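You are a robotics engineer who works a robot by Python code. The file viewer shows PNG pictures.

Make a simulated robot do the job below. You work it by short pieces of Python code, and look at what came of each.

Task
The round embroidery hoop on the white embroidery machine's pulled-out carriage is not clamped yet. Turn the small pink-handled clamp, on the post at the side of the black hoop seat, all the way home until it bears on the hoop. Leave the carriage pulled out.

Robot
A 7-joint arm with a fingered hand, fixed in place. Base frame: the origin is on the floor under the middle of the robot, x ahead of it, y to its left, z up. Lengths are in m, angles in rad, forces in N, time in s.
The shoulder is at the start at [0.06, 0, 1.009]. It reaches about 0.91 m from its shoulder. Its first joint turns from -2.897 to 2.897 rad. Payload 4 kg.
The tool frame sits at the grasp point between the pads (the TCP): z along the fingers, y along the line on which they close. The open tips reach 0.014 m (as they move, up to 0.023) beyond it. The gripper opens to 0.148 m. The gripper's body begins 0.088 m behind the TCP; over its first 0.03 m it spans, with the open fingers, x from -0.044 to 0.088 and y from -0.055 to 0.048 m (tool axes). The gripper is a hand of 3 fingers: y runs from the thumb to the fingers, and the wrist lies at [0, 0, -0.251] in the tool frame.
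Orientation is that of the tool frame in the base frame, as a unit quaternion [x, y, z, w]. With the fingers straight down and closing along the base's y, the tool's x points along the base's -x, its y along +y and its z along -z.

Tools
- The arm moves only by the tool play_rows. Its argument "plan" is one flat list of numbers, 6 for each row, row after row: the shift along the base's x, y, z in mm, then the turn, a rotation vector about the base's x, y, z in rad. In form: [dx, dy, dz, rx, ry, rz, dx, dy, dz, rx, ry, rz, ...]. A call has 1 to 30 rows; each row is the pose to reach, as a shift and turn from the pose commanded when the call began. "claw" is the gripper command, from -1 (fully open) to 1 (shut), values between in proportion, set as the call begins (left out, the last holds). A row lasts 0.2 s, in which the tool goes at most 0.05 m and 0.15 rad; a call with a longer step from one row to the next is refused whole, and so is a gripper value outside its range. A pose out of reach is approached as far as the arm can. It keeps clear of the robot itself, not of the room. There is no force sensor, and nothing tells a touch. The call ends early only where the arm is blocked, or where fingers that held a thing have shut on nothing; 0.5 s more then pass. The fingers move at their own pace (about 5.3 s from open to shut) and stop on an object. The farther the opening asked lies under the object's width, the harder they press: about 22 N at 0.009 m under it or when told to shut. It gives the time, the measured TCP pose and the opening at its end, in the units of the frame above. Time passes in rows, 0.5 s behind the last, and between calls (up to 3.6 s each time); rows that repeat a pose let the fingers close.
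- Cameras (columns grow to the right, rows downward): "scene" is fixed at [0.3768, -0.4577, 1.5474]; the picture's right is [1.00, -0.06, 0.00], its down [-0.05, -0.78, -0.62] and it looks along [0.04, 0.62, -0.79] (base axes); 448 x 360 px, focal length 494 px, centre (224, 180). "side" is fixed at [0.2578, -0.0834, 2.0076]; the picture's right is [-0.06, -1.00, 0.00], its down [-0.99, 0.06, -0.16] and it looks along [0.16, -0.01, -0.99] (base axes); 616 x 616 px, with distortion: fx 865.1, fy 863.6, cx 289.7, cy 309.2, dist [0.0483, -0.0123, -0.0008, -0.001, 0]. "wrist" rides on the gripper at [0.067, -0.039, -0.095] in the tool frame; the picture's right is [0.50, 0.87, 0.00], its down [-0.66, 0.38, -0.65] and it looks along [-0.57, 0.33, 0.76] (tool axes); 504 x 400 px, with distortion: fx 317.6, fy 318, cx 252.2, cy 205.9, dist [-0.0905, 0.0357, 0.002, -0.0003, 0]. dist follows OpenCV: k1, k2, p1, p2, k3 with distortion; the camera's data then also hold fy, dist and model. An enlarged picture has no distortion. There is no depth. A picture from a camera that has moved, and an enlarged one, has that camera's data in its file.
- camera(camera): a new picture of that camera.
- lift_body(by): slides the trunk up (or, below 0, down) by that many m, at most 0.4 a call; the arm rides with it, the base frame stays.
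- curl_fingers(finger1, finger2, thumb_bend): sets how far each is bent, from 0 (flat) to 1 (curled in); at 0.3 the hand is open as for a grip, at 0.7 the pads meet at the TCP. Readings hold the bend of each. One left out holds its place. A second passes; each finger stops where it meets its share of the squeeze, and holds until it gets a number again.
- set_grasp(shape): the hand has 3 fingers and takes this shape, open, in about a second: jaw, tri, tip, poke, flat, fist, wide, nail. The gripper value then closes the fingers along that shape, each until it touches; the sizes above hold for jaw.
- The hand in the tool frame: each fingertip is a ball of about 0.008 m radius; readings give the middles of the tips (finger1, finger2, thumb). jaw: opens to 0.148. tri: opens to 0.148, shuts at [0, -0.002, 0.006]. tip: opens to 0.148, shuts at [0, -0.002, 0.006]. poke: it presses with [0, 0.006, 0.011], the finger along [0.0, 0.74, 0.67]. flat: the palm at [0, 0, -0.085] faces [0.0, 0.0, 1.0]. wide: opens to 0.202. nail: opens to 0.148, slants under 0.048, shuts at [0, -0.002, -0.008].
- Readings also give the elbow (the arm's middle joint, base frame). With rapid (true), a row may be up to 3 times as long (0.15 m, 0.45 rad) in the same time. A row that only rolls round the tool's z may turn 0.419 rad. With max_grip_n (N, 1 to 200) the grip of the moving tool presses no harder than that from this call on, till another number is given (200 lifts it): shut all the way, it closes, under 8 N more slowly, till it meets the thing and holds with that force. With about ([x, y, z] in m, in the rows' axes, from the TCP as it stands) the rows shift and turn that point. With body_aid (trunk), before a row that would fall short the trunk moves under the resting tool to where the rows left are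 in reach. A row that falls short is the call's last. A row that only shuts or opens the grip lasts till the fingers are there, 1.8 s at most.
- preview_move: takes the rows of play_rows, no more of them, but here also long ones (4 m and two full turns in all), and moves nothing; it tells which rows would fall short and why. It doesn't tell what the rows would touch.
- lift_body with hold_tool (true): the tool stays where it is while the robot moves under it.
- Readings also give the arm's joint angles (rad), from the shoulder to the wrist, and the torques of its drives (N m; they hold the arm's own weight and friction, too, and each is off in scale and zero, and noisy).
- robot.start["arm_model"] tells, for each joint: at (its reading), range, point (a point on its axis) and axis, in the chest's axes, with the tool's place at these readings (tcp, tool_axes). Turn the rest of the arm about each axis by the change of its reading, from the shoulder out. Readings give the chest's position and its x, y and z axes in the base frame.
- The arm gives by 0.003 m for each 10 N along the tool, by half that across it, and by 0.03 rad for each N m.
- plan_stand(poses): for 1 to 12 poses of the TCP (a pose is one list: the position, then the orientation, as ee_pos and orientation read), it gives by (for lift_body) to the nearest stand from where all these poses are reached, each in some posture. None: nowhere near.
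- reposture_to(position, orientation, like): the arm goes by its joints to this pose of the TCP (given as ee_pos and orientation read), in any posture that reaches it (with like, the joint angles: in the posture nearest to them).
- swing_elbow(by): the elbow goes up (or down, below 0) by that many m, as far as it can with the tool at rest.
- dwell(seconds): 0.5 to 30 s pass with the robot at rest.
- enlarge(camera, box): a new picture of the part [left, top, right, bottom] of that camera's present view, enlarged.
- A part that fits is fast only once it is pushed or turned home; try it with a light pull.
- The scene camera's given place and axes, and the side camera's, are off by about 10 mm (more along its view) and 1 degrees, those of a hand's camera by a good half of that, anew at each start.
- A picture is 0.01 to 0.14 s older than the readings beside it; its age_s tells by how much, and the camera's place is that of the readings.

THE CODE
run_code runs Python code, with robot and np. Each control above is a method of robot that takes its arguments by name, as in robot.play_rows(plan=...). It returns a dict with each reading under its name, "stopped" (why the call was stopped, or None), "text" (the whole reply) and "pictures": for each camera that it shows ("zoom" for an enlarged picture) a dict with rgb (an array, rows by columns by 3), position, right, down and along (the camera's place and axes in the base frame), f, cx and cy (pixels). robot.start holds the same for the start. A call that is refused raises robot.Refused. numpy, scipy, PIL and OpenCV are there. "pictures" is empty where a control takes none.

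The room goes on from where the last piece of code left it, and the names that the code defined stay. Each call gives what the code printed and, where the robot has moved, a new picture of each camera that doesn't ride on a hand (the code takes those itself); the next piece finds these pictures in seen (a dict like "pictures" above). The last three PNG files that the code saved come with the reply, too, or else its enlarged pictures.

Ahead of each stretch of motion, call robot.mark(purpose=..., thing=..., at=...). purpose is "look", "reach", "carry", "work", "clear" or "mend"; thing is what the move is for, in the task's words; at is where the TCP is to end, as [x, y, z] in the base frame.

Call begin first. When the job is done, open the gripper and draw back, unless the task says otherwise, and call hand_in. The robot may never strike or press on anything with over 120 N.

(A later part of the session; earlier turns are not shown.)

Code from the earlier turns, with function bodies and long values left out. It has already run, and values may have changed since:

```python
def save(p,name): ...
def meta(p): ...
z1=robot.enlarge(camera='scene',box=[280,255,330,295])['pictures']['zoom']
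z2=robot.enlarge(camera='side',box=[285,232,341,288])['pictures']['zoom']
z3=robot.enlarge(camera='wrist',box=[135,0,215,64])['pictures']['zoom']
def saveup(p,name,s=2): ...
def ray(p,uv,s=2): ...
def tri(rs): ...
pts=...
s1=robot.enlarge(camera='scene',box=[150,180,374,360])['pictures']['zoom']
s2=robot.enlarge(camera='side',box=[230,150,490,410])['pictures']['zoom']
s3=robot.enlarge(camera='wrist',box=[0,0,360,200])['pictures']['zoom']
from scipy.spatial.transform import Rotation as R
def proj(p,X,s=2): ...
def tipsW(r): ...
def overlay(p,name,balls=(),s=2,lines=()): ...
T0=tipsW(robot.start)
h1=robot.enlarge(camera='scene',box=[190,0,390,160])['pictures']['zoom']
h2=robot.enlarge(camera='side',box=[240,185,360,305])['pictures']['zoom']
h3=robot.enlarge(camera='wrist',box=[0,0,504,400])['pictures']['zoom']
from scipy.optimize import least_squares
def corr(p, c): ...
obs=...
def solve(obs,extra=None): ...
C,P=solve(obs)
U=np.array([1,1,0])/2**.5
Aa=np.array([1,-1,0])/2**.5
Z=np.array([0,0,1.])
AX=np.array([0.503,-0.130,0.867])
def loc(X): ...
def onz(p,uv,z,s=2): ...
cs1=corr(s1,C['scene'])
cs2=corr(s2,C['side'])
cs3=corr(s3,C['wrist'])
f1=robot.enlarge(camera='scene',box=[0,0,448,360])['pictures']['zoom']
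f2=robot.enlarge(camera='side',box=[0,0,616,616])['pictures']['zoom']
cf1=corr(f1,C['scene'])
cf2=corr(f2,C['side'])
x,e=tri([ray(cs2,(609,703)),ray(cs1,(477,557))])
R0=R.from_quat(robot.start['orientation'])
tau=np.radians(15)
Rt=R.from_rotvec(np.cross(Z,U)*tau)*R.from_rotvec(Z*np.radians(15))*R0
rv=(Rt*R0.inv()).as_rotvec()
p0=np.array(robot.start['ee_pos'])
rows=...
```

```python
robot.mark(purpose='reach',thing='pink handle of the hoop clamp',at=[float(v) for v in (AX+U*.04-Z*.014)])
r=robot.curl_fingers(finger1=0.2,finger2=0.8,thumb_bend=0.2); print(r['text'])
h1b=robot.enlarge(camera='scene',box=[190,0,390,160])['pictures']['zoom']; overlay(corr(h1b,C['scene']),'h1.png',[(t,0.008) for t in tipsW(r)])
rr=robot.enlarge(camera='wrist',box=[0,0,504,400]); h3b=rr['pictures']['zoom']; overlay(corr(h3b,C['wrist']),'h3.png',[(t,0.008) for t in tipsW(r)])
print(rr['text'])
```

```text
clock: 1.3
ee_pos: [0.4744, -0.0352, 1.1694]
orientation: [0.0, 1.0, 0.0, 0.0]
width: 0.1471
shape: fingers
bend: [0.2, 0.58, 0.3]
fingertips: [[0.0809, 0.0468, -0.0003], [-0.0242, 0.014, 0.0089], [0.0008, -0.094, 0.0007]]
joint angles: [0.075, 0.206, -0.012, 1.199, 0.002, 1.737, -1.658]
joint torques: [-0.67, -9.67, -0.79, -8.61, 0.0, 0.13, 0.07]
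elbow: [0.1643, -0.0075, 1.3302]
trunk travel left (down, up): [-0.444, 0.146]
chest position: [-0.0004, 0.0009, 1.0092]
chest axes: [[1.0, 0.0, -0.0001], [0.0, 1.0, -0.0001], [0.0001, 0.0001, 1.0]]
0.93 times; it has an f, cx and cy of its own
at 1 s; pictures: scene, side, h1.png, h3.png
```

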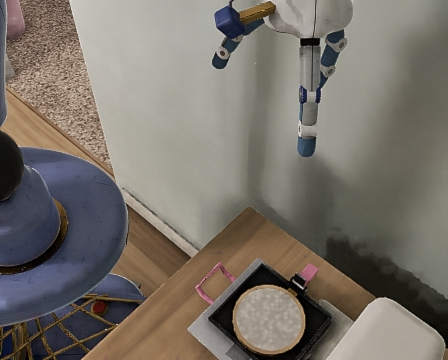

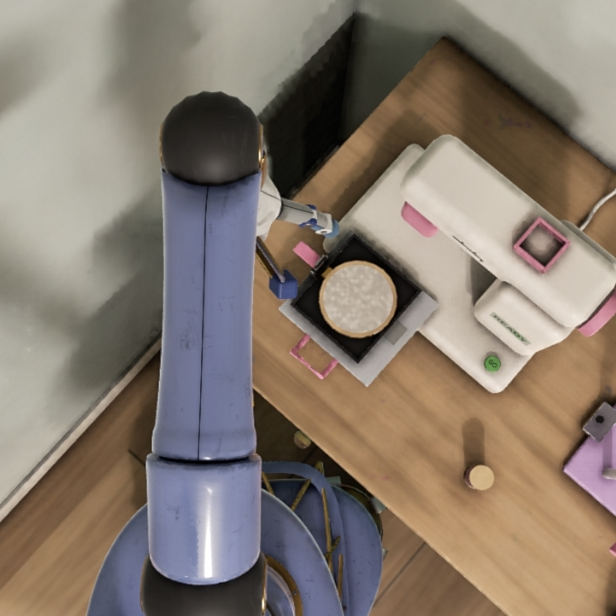

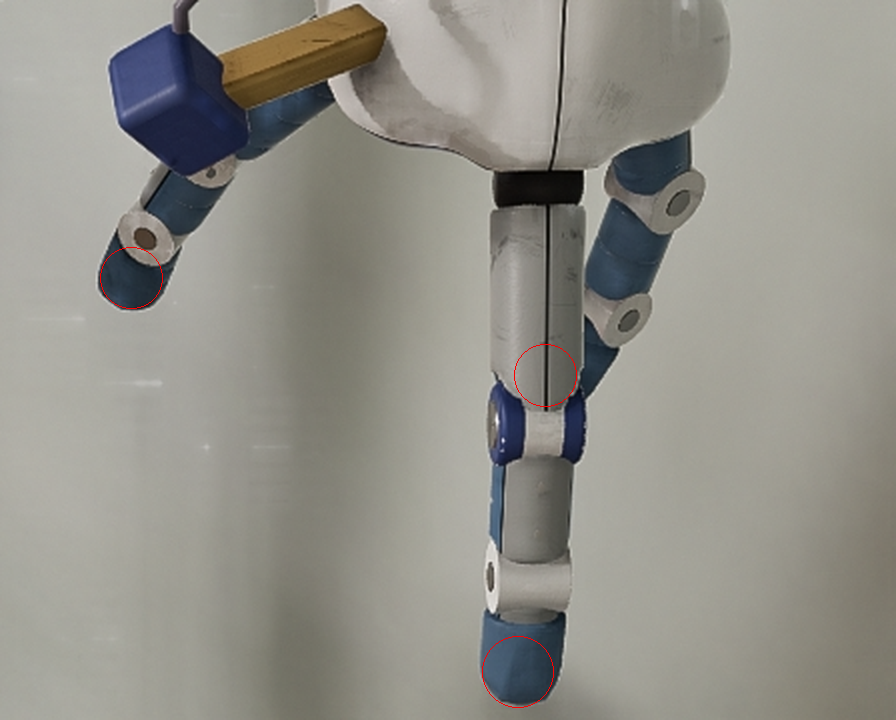

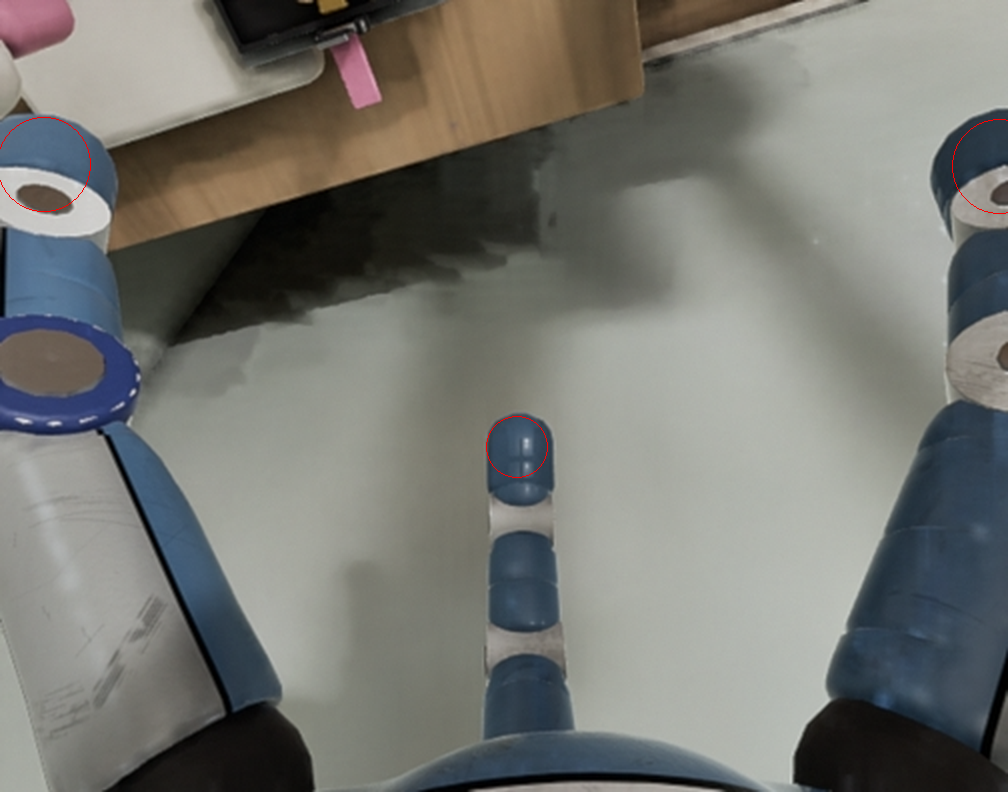

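```python
tau=np.radians(20)
Rt=R.from_rotvec(np.cross(Z,U)*tau)*R.from_rotvec(Z*np.radians(15))*R0
cmd_p=np.array(r['ee_pos']); cmd_R=R0
def play(ps,Rs=None,**kw):
    global cmd_p,cmd_R
    if Rs is None: Rs=[cmd_R]*len(ps)
    rows=[]
    for p,Rr in zip(ps,Rs): rows+=list((np.array(p)-cmd_p)*1000)+list((Rr*cmd_R.inv()).as_rotvec())
    o=robot.play_rows(plan=[float(v) for v in rows],**kw)
    cmd_p=np.array(ps[-1]); cmd_R=Rs[-1]
    print(o['text']); print('stopped',o['stopped'],'cmd',loc(cmd_p),'tcp',loc(o['ee_pos']),'tips',[loc(t) for t in tipsW(o)])
    return o
goal=AX+U*.066+Z*.03
n=14; ts=np.arange(1,n+1)/n; ss=ts*ts*(3-2*ts)
ctrl=goal+Z*0.12
rv=(Rt*R0.inv()).as_rotvec()
ps=[(1-s)**2*cmd_p+2*s*(1-s)*ctrl+s*s*goal for s in ss]
Rs=[R.from_rotvec(rv*s)*R0 for s in ss]
robot.mark(purpose='reach',thing='pink handle of the hoop clamp',at=[float(v) for v in goal])
r1=play(ps,Rs)
T1=tipsW(r1)
a1=robot.enlarge(camera='scene',box=[270,200,390,296])['pictures']['zoom']; overlay(corr(a1,C['scene']),'a1.png',[(t,0.008) for t in T1])
a3=robot.enlarge(camera='wrist',box=[0,0,504,400])['pictures']['zoom']; overlay(corr(a3,C['wrist']),'a3.png',[(t,0.008) for t in T1]+[(P[k],0.001) for k in P])
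a4=robot.enlarge(camera='wrist',box=[130,30,382,230])['pictures']['zoom']; saveup(a4,'a4.png')
```

```text
clock: 4.6
ee_pos: [0.5512, -0.0829, 0.8977]
orientation: [-0.127, 0.977, -0.104, -0.138]
width: 0.1498
shape: fingers
bend: [0.2, 0.8, 0.26]
fingertips: [[0.0809, 0.0468, -0.0003], [0.0067, -0.0046, -0.0079], [0.0, -0.0971, -0.0006]]
joint angles: [0.035, 0.703, -0.012, 1.321, -0.248, 1.367, -1.794]
joint torques: [-0.94, -15.53, -0.92, -7.84, -0.19, 0.32, 0.04]
elbow: [0.3051, -0.0076, 1.2435]
joints allow a turn about the tool's z of: [5.585, -1.396]
trunk travel left (down, up): [-0.444, 0.146]
chest position: [-0.0004, 0.0009, 1.0092]
chest axes: [[1.0, 0.0, -0.0001], [0.0, 1.0, -0.0001], [0.0001, 0.0001, 1.0]]
stopped None cmd [ 0.066 -0.     0.03 ] tcp [0.0674 0.0008 0.0307] tips [array([ 0.0239, -0.0803,  0.0471]), array([0.0625, 0.0014, 0.0409]), array([0.0216, 0.0847, 0.0476])]
at 5 s; pictures: scene, side, a1.png, a3.png, a4.png
```

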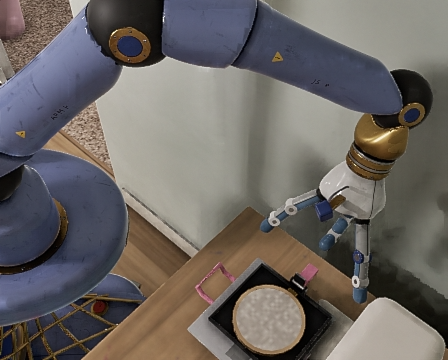

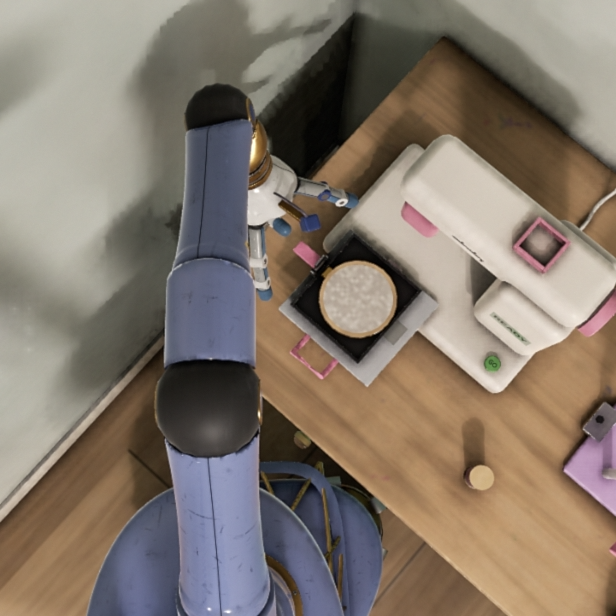

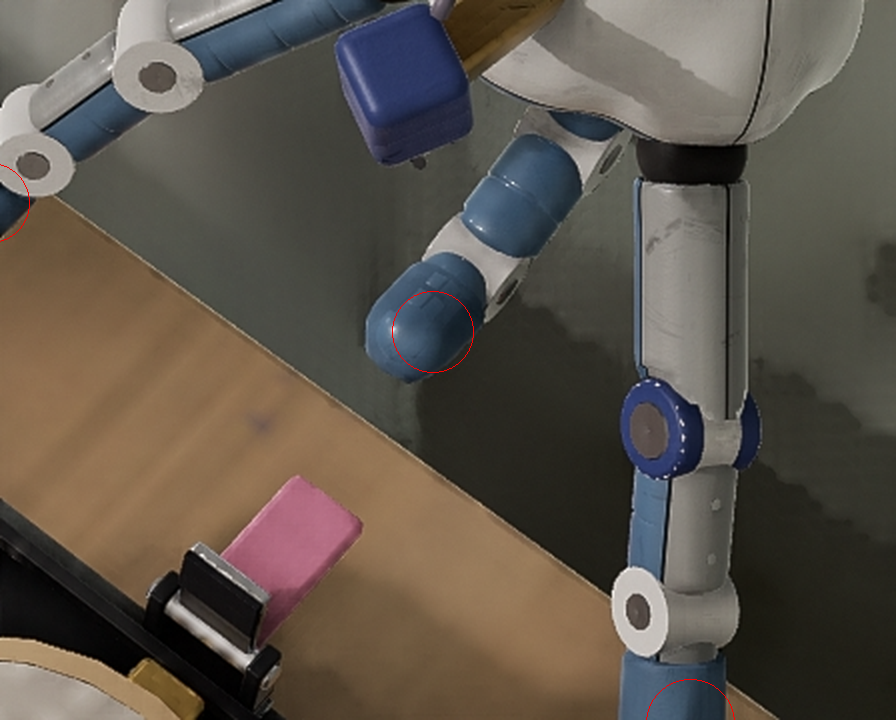

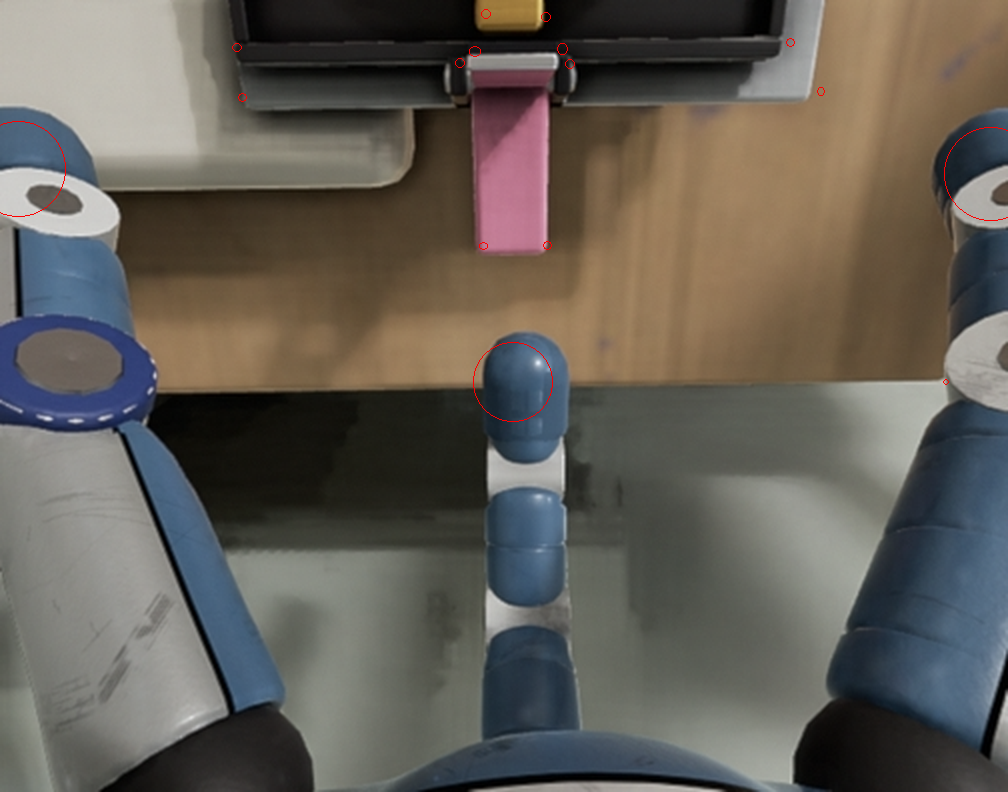

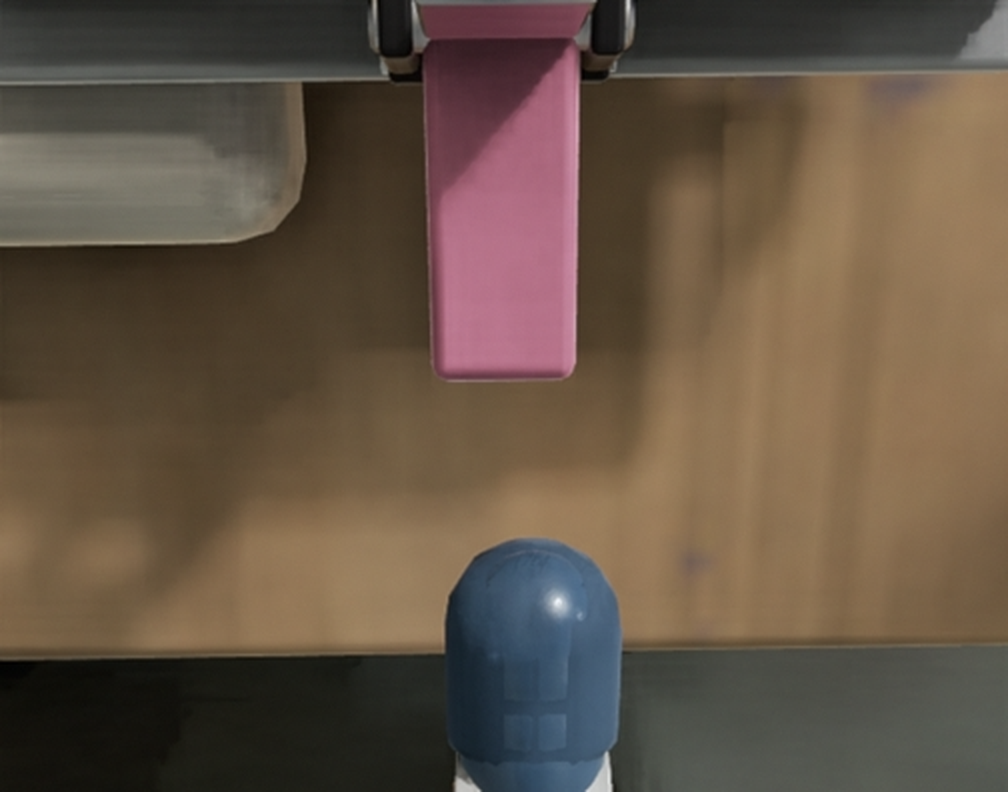

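```python
a2=robot.enlarge(camera='side',box=[245,185,365,305])['pictures']['zoom']; overlay(corr(a2,C['side']),'a2.png',[(t,0.008) for t in T1])
a5=robot.enlarge(camera='scene',box=[245,200,385,312])['pictures']['zoom']; overlay(corr(a5,C['scene']),'a5.png',[(t,0.008) for t in T1])
a6=robot.enlarge(camera='wrist',box=[170,0,340,135])['pictures']['zoom']; saveup(a6,'a6.png')
```

```text
at 5 s; pictures: a2.png, a5.png, a6.png
```

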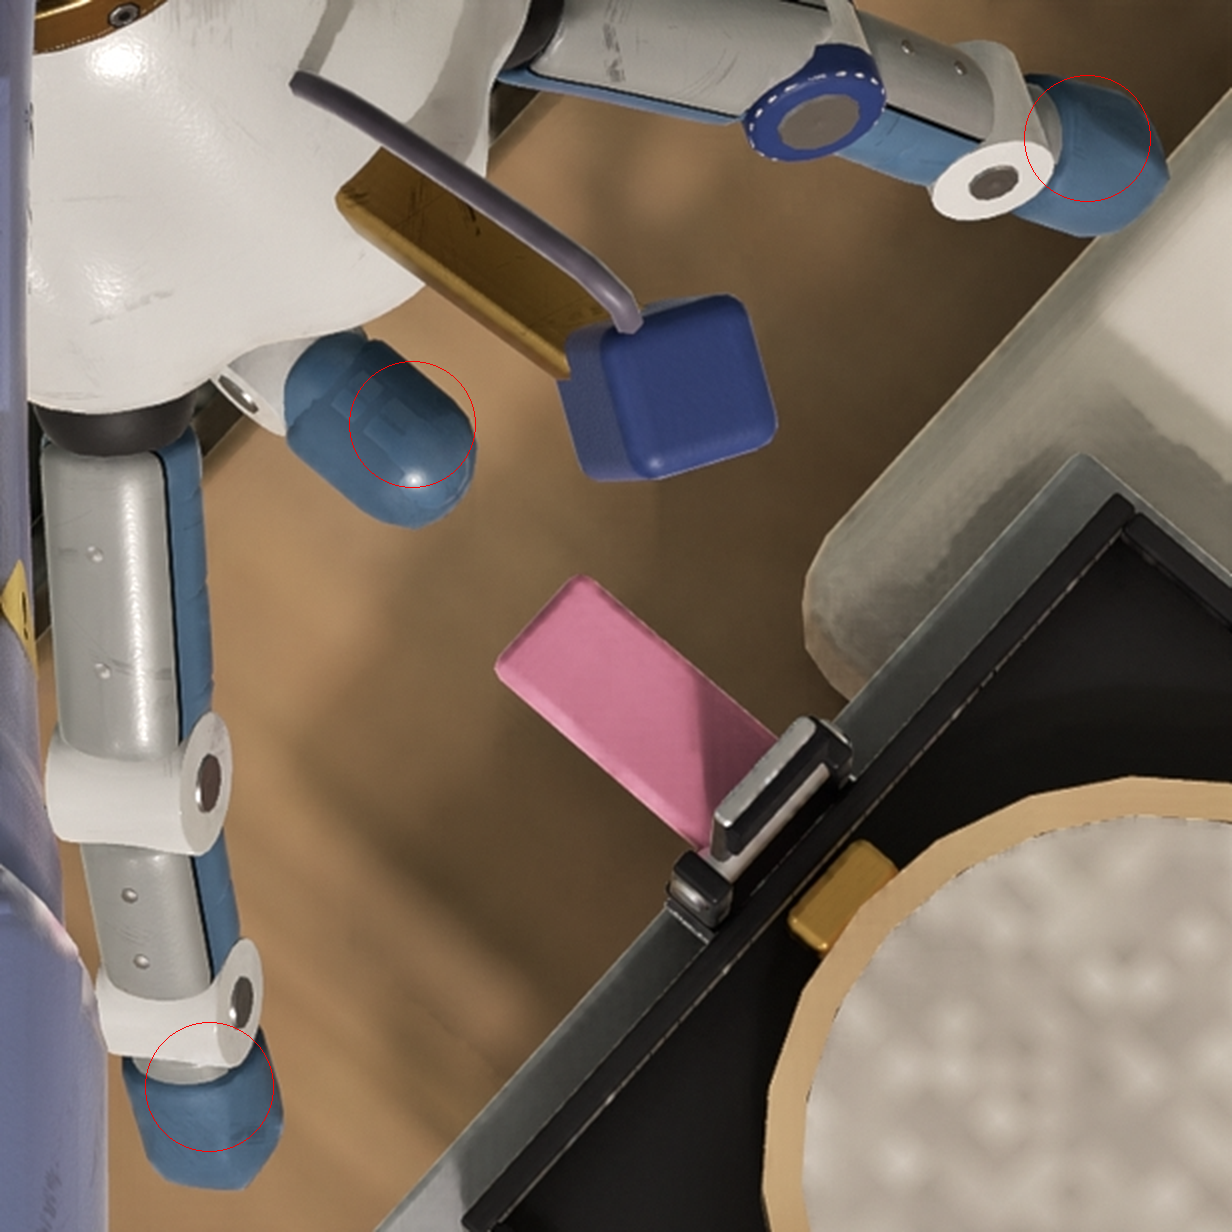

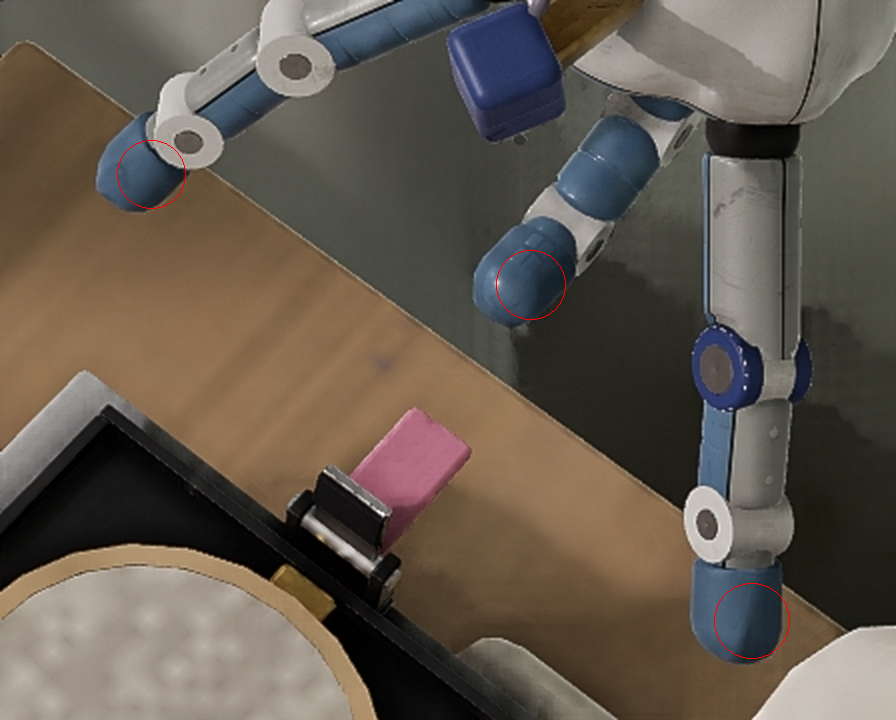

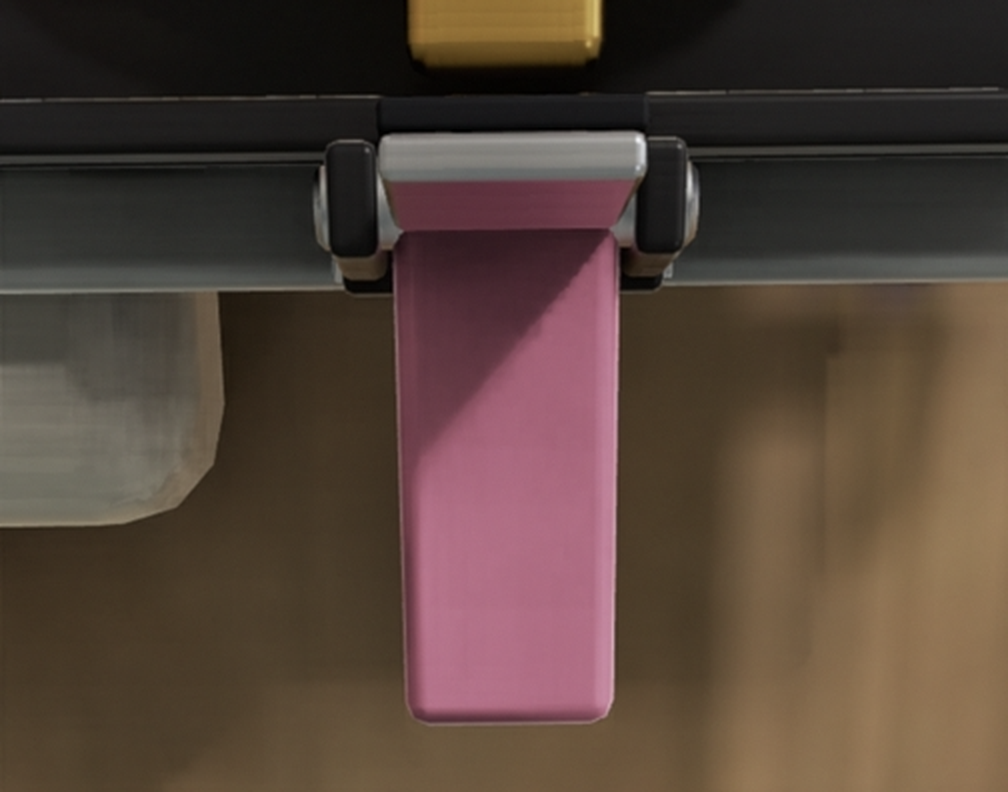

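```python
obs2=obs+[('wrist',a6,'A',(606,712),10),('wrist',a6,'B',(415,714),10),('wrist',a6,'toe_a',(636,157),10),('wrist',a6,'toe_b',(388,158),10),
('wrist',a6,'cheek_a',(662,195),10),('wrist',a6,'cheek_b',(351,198),10),('wrist',a6,'brass_a',(595,58),12),('wrist',a6,'brass_b',(418,60),12),
('wrist',a3,'c1',(810,100),4),('wrist',a3,'c2',(246,110),4),('wrist',a3,'tr1',(781,55),4),('wrist',a3,'tr2',(238,62),4),
('side',a2,'F',(408,458),5),('scene',a5,'F',(511,289),4),('wrist',a4,'F',(533,625),8),
('side',a2,T1[0],(210,1120),10),('side',a2,T1[2],(1097,163),10),('scene',a5,T1[0],(135,174),6),('scene',a5,T1[2],(738,622),6)]
C2,P2=solve(obs2,extra=lambda P:list((P['F']-T1[1])/0.0012))
for k in P2: print(k,loc(P2[k]))
print(loc(T1[1]))
```

```text
cost 21.54474982409429 93
scene [-0.0053  0.002   0.0087 -0.0028  0.0025 -0.0148]
side [-0.0034  0.0032  0.0064  0.009  -0.0052 -0.0007]
wrist [-0.0044  0.0015 -0.009  -0.0082  0.0032  0.006 ]
A [ 0.5282 -0.096   0.8678] [0.0006 0.0006 0.0016]
B [ 0.5397 -0.1075  0.8679] [0.0006 0.0006 0.0016]
F [ 0.5468 -0.0861  0.9069] [0.0006 0.0006 0.0011]
brass_a [ 0.4933 -0.1322  0.8614] [0.0006 0.0006 0.0016]
brass_b [ 0.503  -0.1422  0.8628] [0.0006 0.0006 0.0016]
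c1 [ 0.4528 -0.0714  0.8496] [0.0008 0.0009 0.0017]
c2 [ 0.5582 -0.1757  0.8498] [0.0009 0.0008 0.0018]
c3 [ 0.3409 -0.1829  0.8496] [0.001  0.0011 0.0018]
c4 [ 0.4447 -0.2871  0.8496] [0.0013 0.0013 0.0019]
cheek_a [ 0.4977 -0.1209  0.8712] [0.0006 0.0006 0.0014]
cheek_b [ 0.5147 -0.1383  0.8715] [0.0006 0.0006 0.0014]
ph1 [ 0.3914 -0.0825  0.859 ] [0.0009 0.0011 0.0023]
ph2 [ 0.3537 -0.123   0.8589] [0.0009 0.0011 0.0023]
tab [0.4537 0.0706 0.7883] [0.0014 0.0035 0.0063]
toe_a [ 0.5008 -0.123   0.8921] [0.0006 0.0006 0.0013]
toe_b [ 0.5126 -0.1346  0.8923] [0.0006 0.0006 0.0013]
tr1 [ 0.4561 -0.0874  0.8597] [0.0007 0.0008 0.0015]
tr2 [ 0.5488 -0.1795  0.8597] [0.0008 0.0007 0.0015]
tr3 [ 0.3717 -0.172   0.8598] [0.0009 0.001  0.0016]
tr4 [ 0.4642 -0.2639  0.8597] [0.0013 0.0012 0.0017]
A [ 0.0419 -0.0062  0.0008]
B [0.0419 0.01   0.0009]
F [ 0.062  -0.0001  0.0399]
brass_a [-0.0084 -0.0053 -0.0056]
brass_b [-0.0086  0.0086 -0.0042]
c1 [ 0.0059 -0.077  -0.0174]
c2 [ 0.0067  0.0713 -0.0172]
c3 [-0.1521 -0.0772 -0.0174]
c4 [-0.1523  0.0698 -0.0174]
cheek_a [ 0.0027 -0.0102  0.0042]
cheek_b [0.0025 0.0141 0.0045]
ph1 [-0.0454 -0.1125 -0.008 ]
ph2 [-0.1007 -0.1105 -0.0081]
tab [ 0.107  -0.1767 -0.0787]
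toe_a [ 0.0034 -0.0065  0.0251]
toe_b [0.0035 0.0101 0.0253]
tr1 [-0.0031 -0.0632 -0.0073]
tr2 [-0.0027  0.0674 -0.0073]
tr3 [-0.1226 -0.0631 -0.0072]
tr4 [-0.1221  0.0673 -0.0073]
[0.0625 0.0014 0.0409]
at 5 s; pictures: none, as the robot has not moved
```

```python
def ona(p,uv,a,s=2):
    o,d=ray(p,uv,s); return o+d*(a-(o-AX)@Aa)/(d@Aa)
print('distal joint',loc(ona(corr(a2,C2['side']),(237,390),-0.0085)),loc(ona(corr(a5,C2['scene']),(594,250),0.0085)),'mid joint',loc(ona(corr(a5,C2['scene']),(684,135),0.009)))
print('axle end',loc(ona(corr(z1,C2['scene']),(472,637),0.0175)),loc(ona(corr(z1,C2['scene']),(192,424),-0.0135)))
print('axle tri',loc(tri([ray(corr(z2,C2['side']),(590,885)),ray(corr(z3,C2['wrist']),(560,105)),ray(corr(a6,C2['wrist']),(693,200)),ray(corr(z1,C2['scene']),(195,428))])[0]))
for uv in [(0,165),(170,313)]: print('base scene',loc(onz(corr(s1,C2['scene']),uv,0)))
for uv in [(908,75),(1005,48)]: print('base wrist',loc(onz(corr(s3,C2['wrist']),uv,0)))
AX2=AX+U*.0026+Aa*.002-Z*.0005
Ft=cmd_R.inv().apply(P2['F']-cmd_p); print('hook ball in commanded tool frame',Ft)
def Rot(tau,roll): return R.from_rotvec(np.cross(Z,Aa)*np.radians(roll))*R.from_rotvec(np.cross(Z,U)*np.radians(tau))*R.from_rotvec(Z*np.radians(15))*R0
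def pose(u,z,tau,roll=2,a=0):
    Rr=Rot(tau,roll); return AX2+U*u+Z*z+Aa*a-Rr.apply(Ft),Rr
way=[(.0590,.035,20.5,.2),(.0580,.024,21.5,.6),(.057,.010,23,1),(.056,-.003,24.5,1.5),(.052,-.012,26,2),(.045,-.0165,27.3,2),(.038,-.0165,28,2),(.033,-.0155,28,2)]
rows=[]
for w in way:
    p,Rr=pose(*w); rows+=list((p-cmd_p)*1000)+list((Rr*cmd_R.inv()).as_rotvec())
    print([loc(p+Rr.apply(t)) for t in (r1['fingertips'][0],Ft,r1['fingertips'][2],[0,0,-.251])])
print(robot.preview_move(plan=[float(v) for v in rows])['text'])
```

```text
distal joint [ 0.0841 -0.0085  0.0418] [0.0829 0.0085 0.0398] mid joint [0.1152 0.009  0.0527]
axle end [-0.0005  0.0175  0.0069] [ 0.0049 -0.0135 -0.0047]
axle tri [ 0.0029 -0.0125 -0.0001]
base scene [ 0.255 -0.732 -0.867]
base scene [ 0.2503 -0.5075 -0.867 ]
base wrist [ 0.2551 -0.3035 -0.867 ]
base wrist [ 0.2576 -0.428  -0.867 ]
hook ball in commanded tool frame [ 0.00624036 -0.00352565 -0.00796792]
[array([ 0.0219, -0.0789,  0.0414]), array([0.0616, 0.002 , 0.0345]), array([0.0203, 0.0862, 0.0418]), array([0.1534, 0.0029, 0.2596])]
[array([ 0.021 , -0.0788,  0.0317]), array([0.0606, 0.002 , 0.0235]), array([0.0194, 0.0862, 0.0309]), array([0.1563, 0.0044, 0.247 ])]
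[array([ 0.0202, -0.0788,  0.0193]), array([0.0596, 0.002 , 0.0095]), array([0.0186, 0.0863, 0.0174]), array([0.1612, 0.0059, 0.2304])]
[array([ 0.0195, -0.0786,  0.008 ]), array([ 0.0586,  0.002 , -0.0035]), array([0.0179, 0.0864, 0.0048]), array([0.1659, 0.0078, 0.2146])]
[array([ 0.0157, -0.0785,  0.0007]), array([ 0.0546,  0.002 , -0.0125]), array([ 0.0142,  0.0865, -0.0039]), array([0.1676, 0.0096, 0.2027])]
[array([ 0.009 , -0.0785, -0.0029]), array([ 0.0476,  0.002 , -0.017 ]), array([ 0.0074,  0.0865, -0.0075]), array([0.1654, 0.0095, 0.1955])]
[array([ 0.0021, -0.0785, -0.0024]), array([ 0.0406,  0.002 , -0.017 ]), array([ 0.0006,  0.0866, -0.007 ]), array([0.161 , 0.0094, 0.1941])]
[array([-0.0029, -0.0785, -0.0014]), array([ 0.0356,  0.002 , -0.016 ]), array([-0.0044,  0.0866, -0.006 ]), array([0.156 , 0.0094, 0.1951])]
every row is in reach
fingertips at the last pose, as now bent (base frame): [[0.447, -0.077, 0.866], [0.53, -0.107, 0.852], [0.563, -0.194, 0.862]]
at 5 s; pictures: scene, side
```

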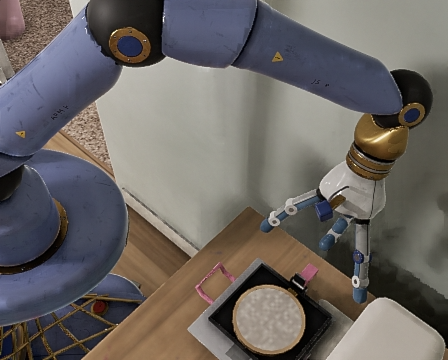

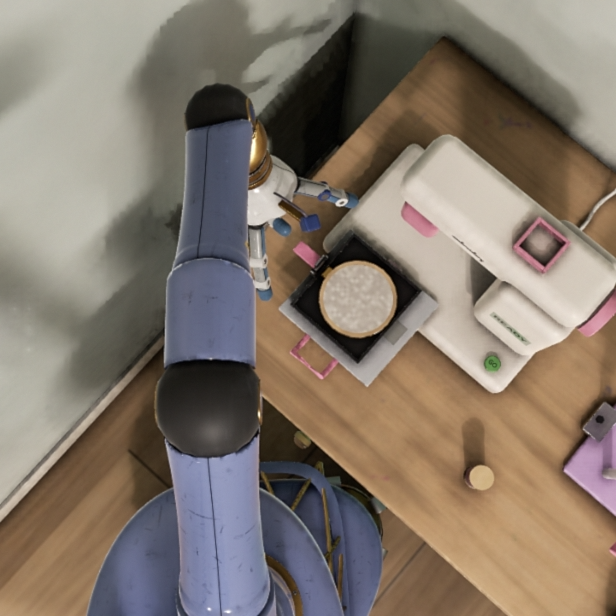

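```python
pp=[pose(*w) for w in way]
robot.mark(purpose='reach',thing='pink handle of the hoop clamp',at=[float(v) for v in pp[-1][0]])
r2=play([p for p,_ in pp],[q for _,q in pp])
def look(tag):
    F=cmd_p+cmd_R.apply(Ft)
    b1=robot.enlarge(camera='scene',box=[235,225,375,337])['pictures']['zoom']; overlay(corr(b1,C2['scene']),tag+'1.png',[(F,0.0085)])
    b2=robot.enlarge(camera='side',box=[265,205,385,325])['pictures']['zoom']; overlay(corr(b2,C2['side']),tag+'2.png',[(F,0.0085)])
    b3=robot.enlarge(camera='wrist',box=[130,40,382,240])['pictures']['zoom']; overlay(corr(b3,C2['wrist']),tag+'3.png',[(F,0.0085)]+[(P2[k],0.0005) for k in P2])
    return b1,b2,b3
B=look('b')
```

```text
clock: 6.7
ee_pos: [0.533, -0.1036, 0.8399]
orientation: [-0.131, 0.962, -0.131, -0.2]
width: 0.1502
shape: fingers
bend: [0.2, 0.8, 0.31]
fingertips: [[0.0809, 0.0468, -0.0003], [0.0067, -0.0046, -0.0079], [0.0, -0.0971, -0.0006]]
joint angles: [0.023, 0.824, -0.04, 1.332, -0.309, 1.356, -1.775]
joint torques: [-0.51, -16.08, -1.67, -7.38, -0.31, 0.49, 0.03]
elbow: [0.3324, -0.0095, 1.2108]
joints allow a turn about the tool's z of: [5.585, -1.396]
trunk travel left (down, up): [-0.444, 0.146]
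chest position: [-0.0003, 0.0009, 1.0092]
chest axes: [[1.0, 0.0, -0.0002], [0.0, 1.0, -0.0001], [0.0002, 0.0001, 1.0]]
stopped None cmd [ 0.0382  0.0017 -0.0264] tcp [ 0.0399  0.0025 -0.0271] tips [array([-0.0013, -0.0776, -0.0023]), array([ 0.0364,  0.0036, -0.0164]), array([-0.0029,  0.0874, -0.0072])]
at 7 s; pictures: scene, side, b1.png, b2.png, b3.png
```

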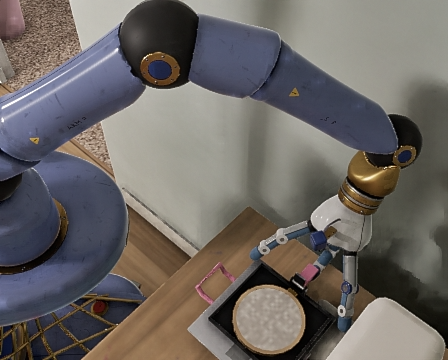

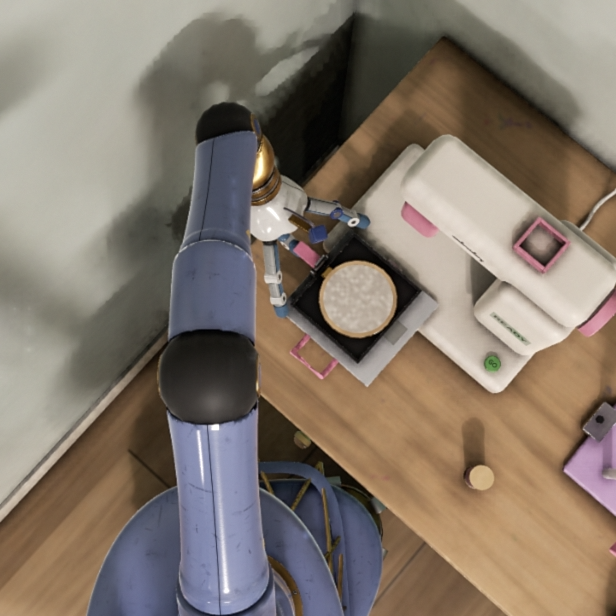

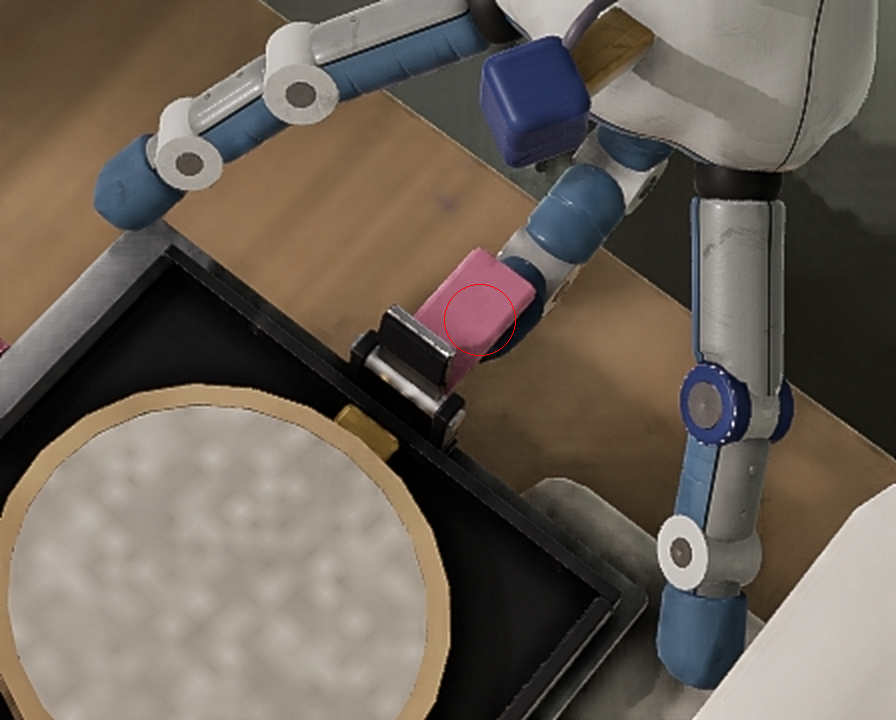

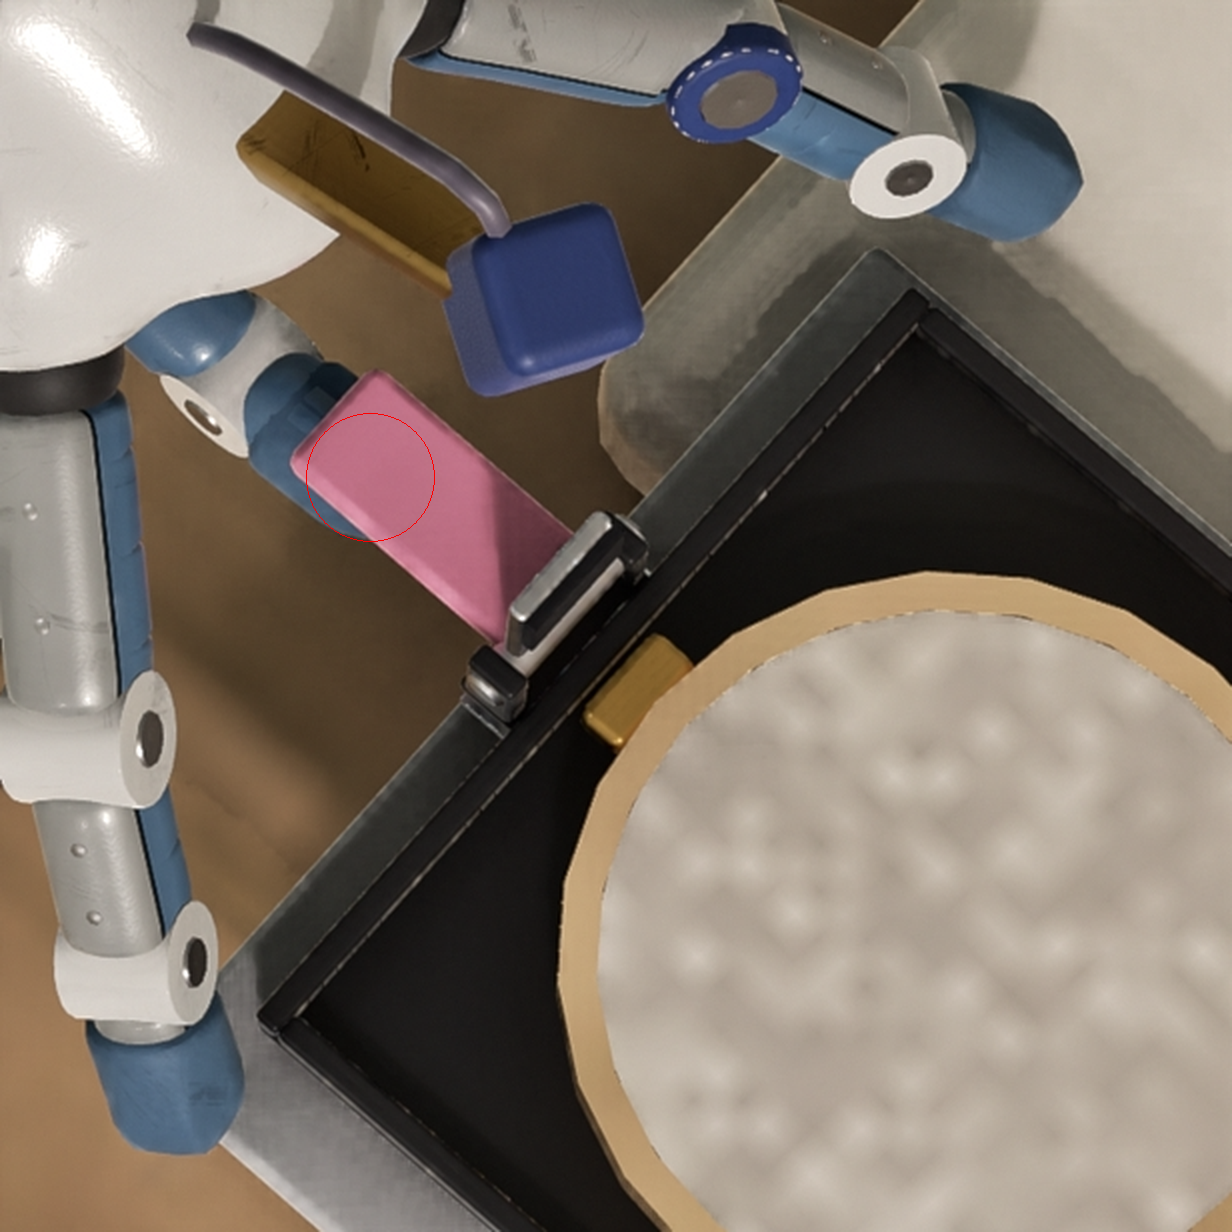

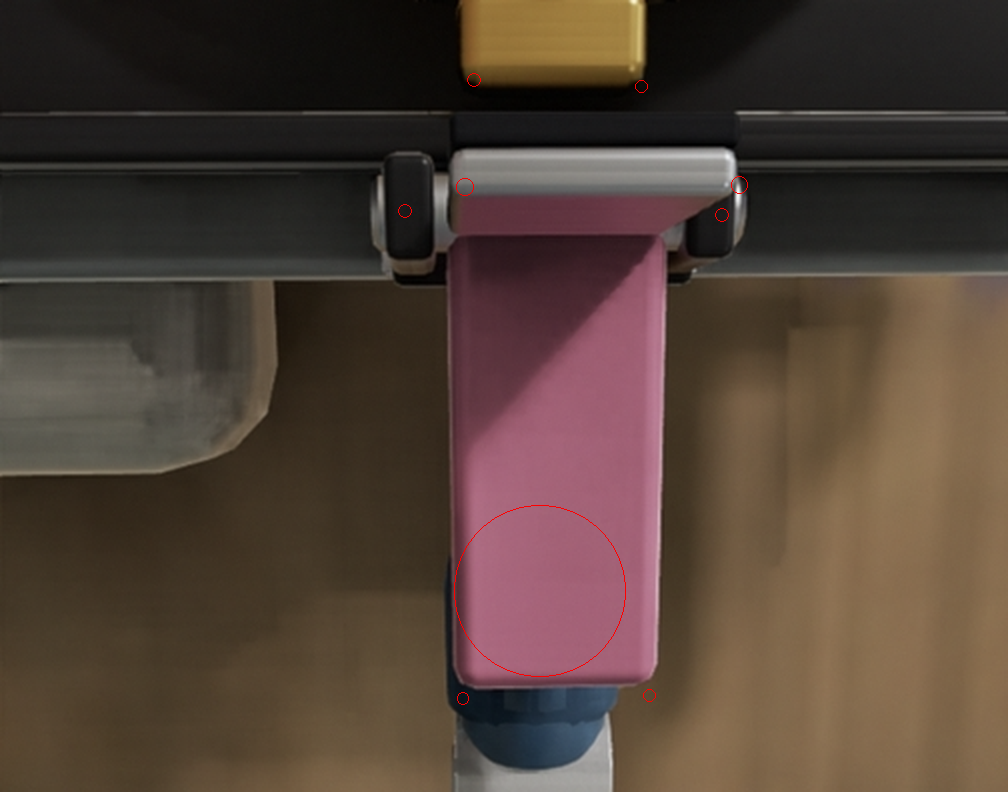

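```python
def arcpose(th,rho,tau,roll,d=0.0115):
    t=np.radians(th); return pose(rho*np.cos(t)+d*np.sin(t),rho*np.sin(t)-d*np.cos(t),tau,roll,a=-0.0004)
ths=np.linspace(-2,86,13)
pp=[arcpose(t,np.interp(t,[0,86],[.032,.028]),np.interp(t,[10,86],[28,16]),np.interp(t,[10,86],[2,0])) for t in ths]
robot.mark(purpose='work',thing='pink handle of the hoop clamp',at=[float(v) for v in pp[-1][0]])
r3=play([p for p,_ in pp],[q for _,q in pp])
Cc=look('c')
```

```text
clock: 9.6
ee_pos: [0.521, -0.1168, 0.8841]
orientation: [-0.129, 0.982, -0.084, -0.11]
width: 0.1499
shape: fingers
bend: [0.2, 0.8, 0.31]
fingertips: [[0.0809, 0.0468, -0.0003], [0.0067, -0.0046, -0.0079], [-0.0001, -0.0967, -0.0023]]
joint angles: [0.131, 0.6, -0.003, 1.529, -0.234, 1.192, -1.861]
joint torques: [-0.85, -13.93, -0.54, -7.75, -0.11, 0.34, 0.05]
elbow: [0.2799, -0.0313, 1.267]
joints allow a turn about the tool's z of: [5.76, -1.396]
trunk travel left (down, up): [-0.444, 0.146]
chest position: [-0.0006, 0.0007, 1.0092]
chest axes: [[1.0, 0.0, 0.0001], [0.0, 1.0, 0.0002], [-0.0001, -0.0002, 1.0]]
stopped None cmd [0.0207 0.0017 0.017 ] tcp [0.0221 0.0034 0.0171] tips [array([-0.0227, -0.0776,  0.0302]), array([0.0164, 0.004 , 0.0269]), array([-0.0238,  0.0872,  0.0325])]
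at 10 s; pictures: scene, side, c1.png, c2.png, c3.png
```

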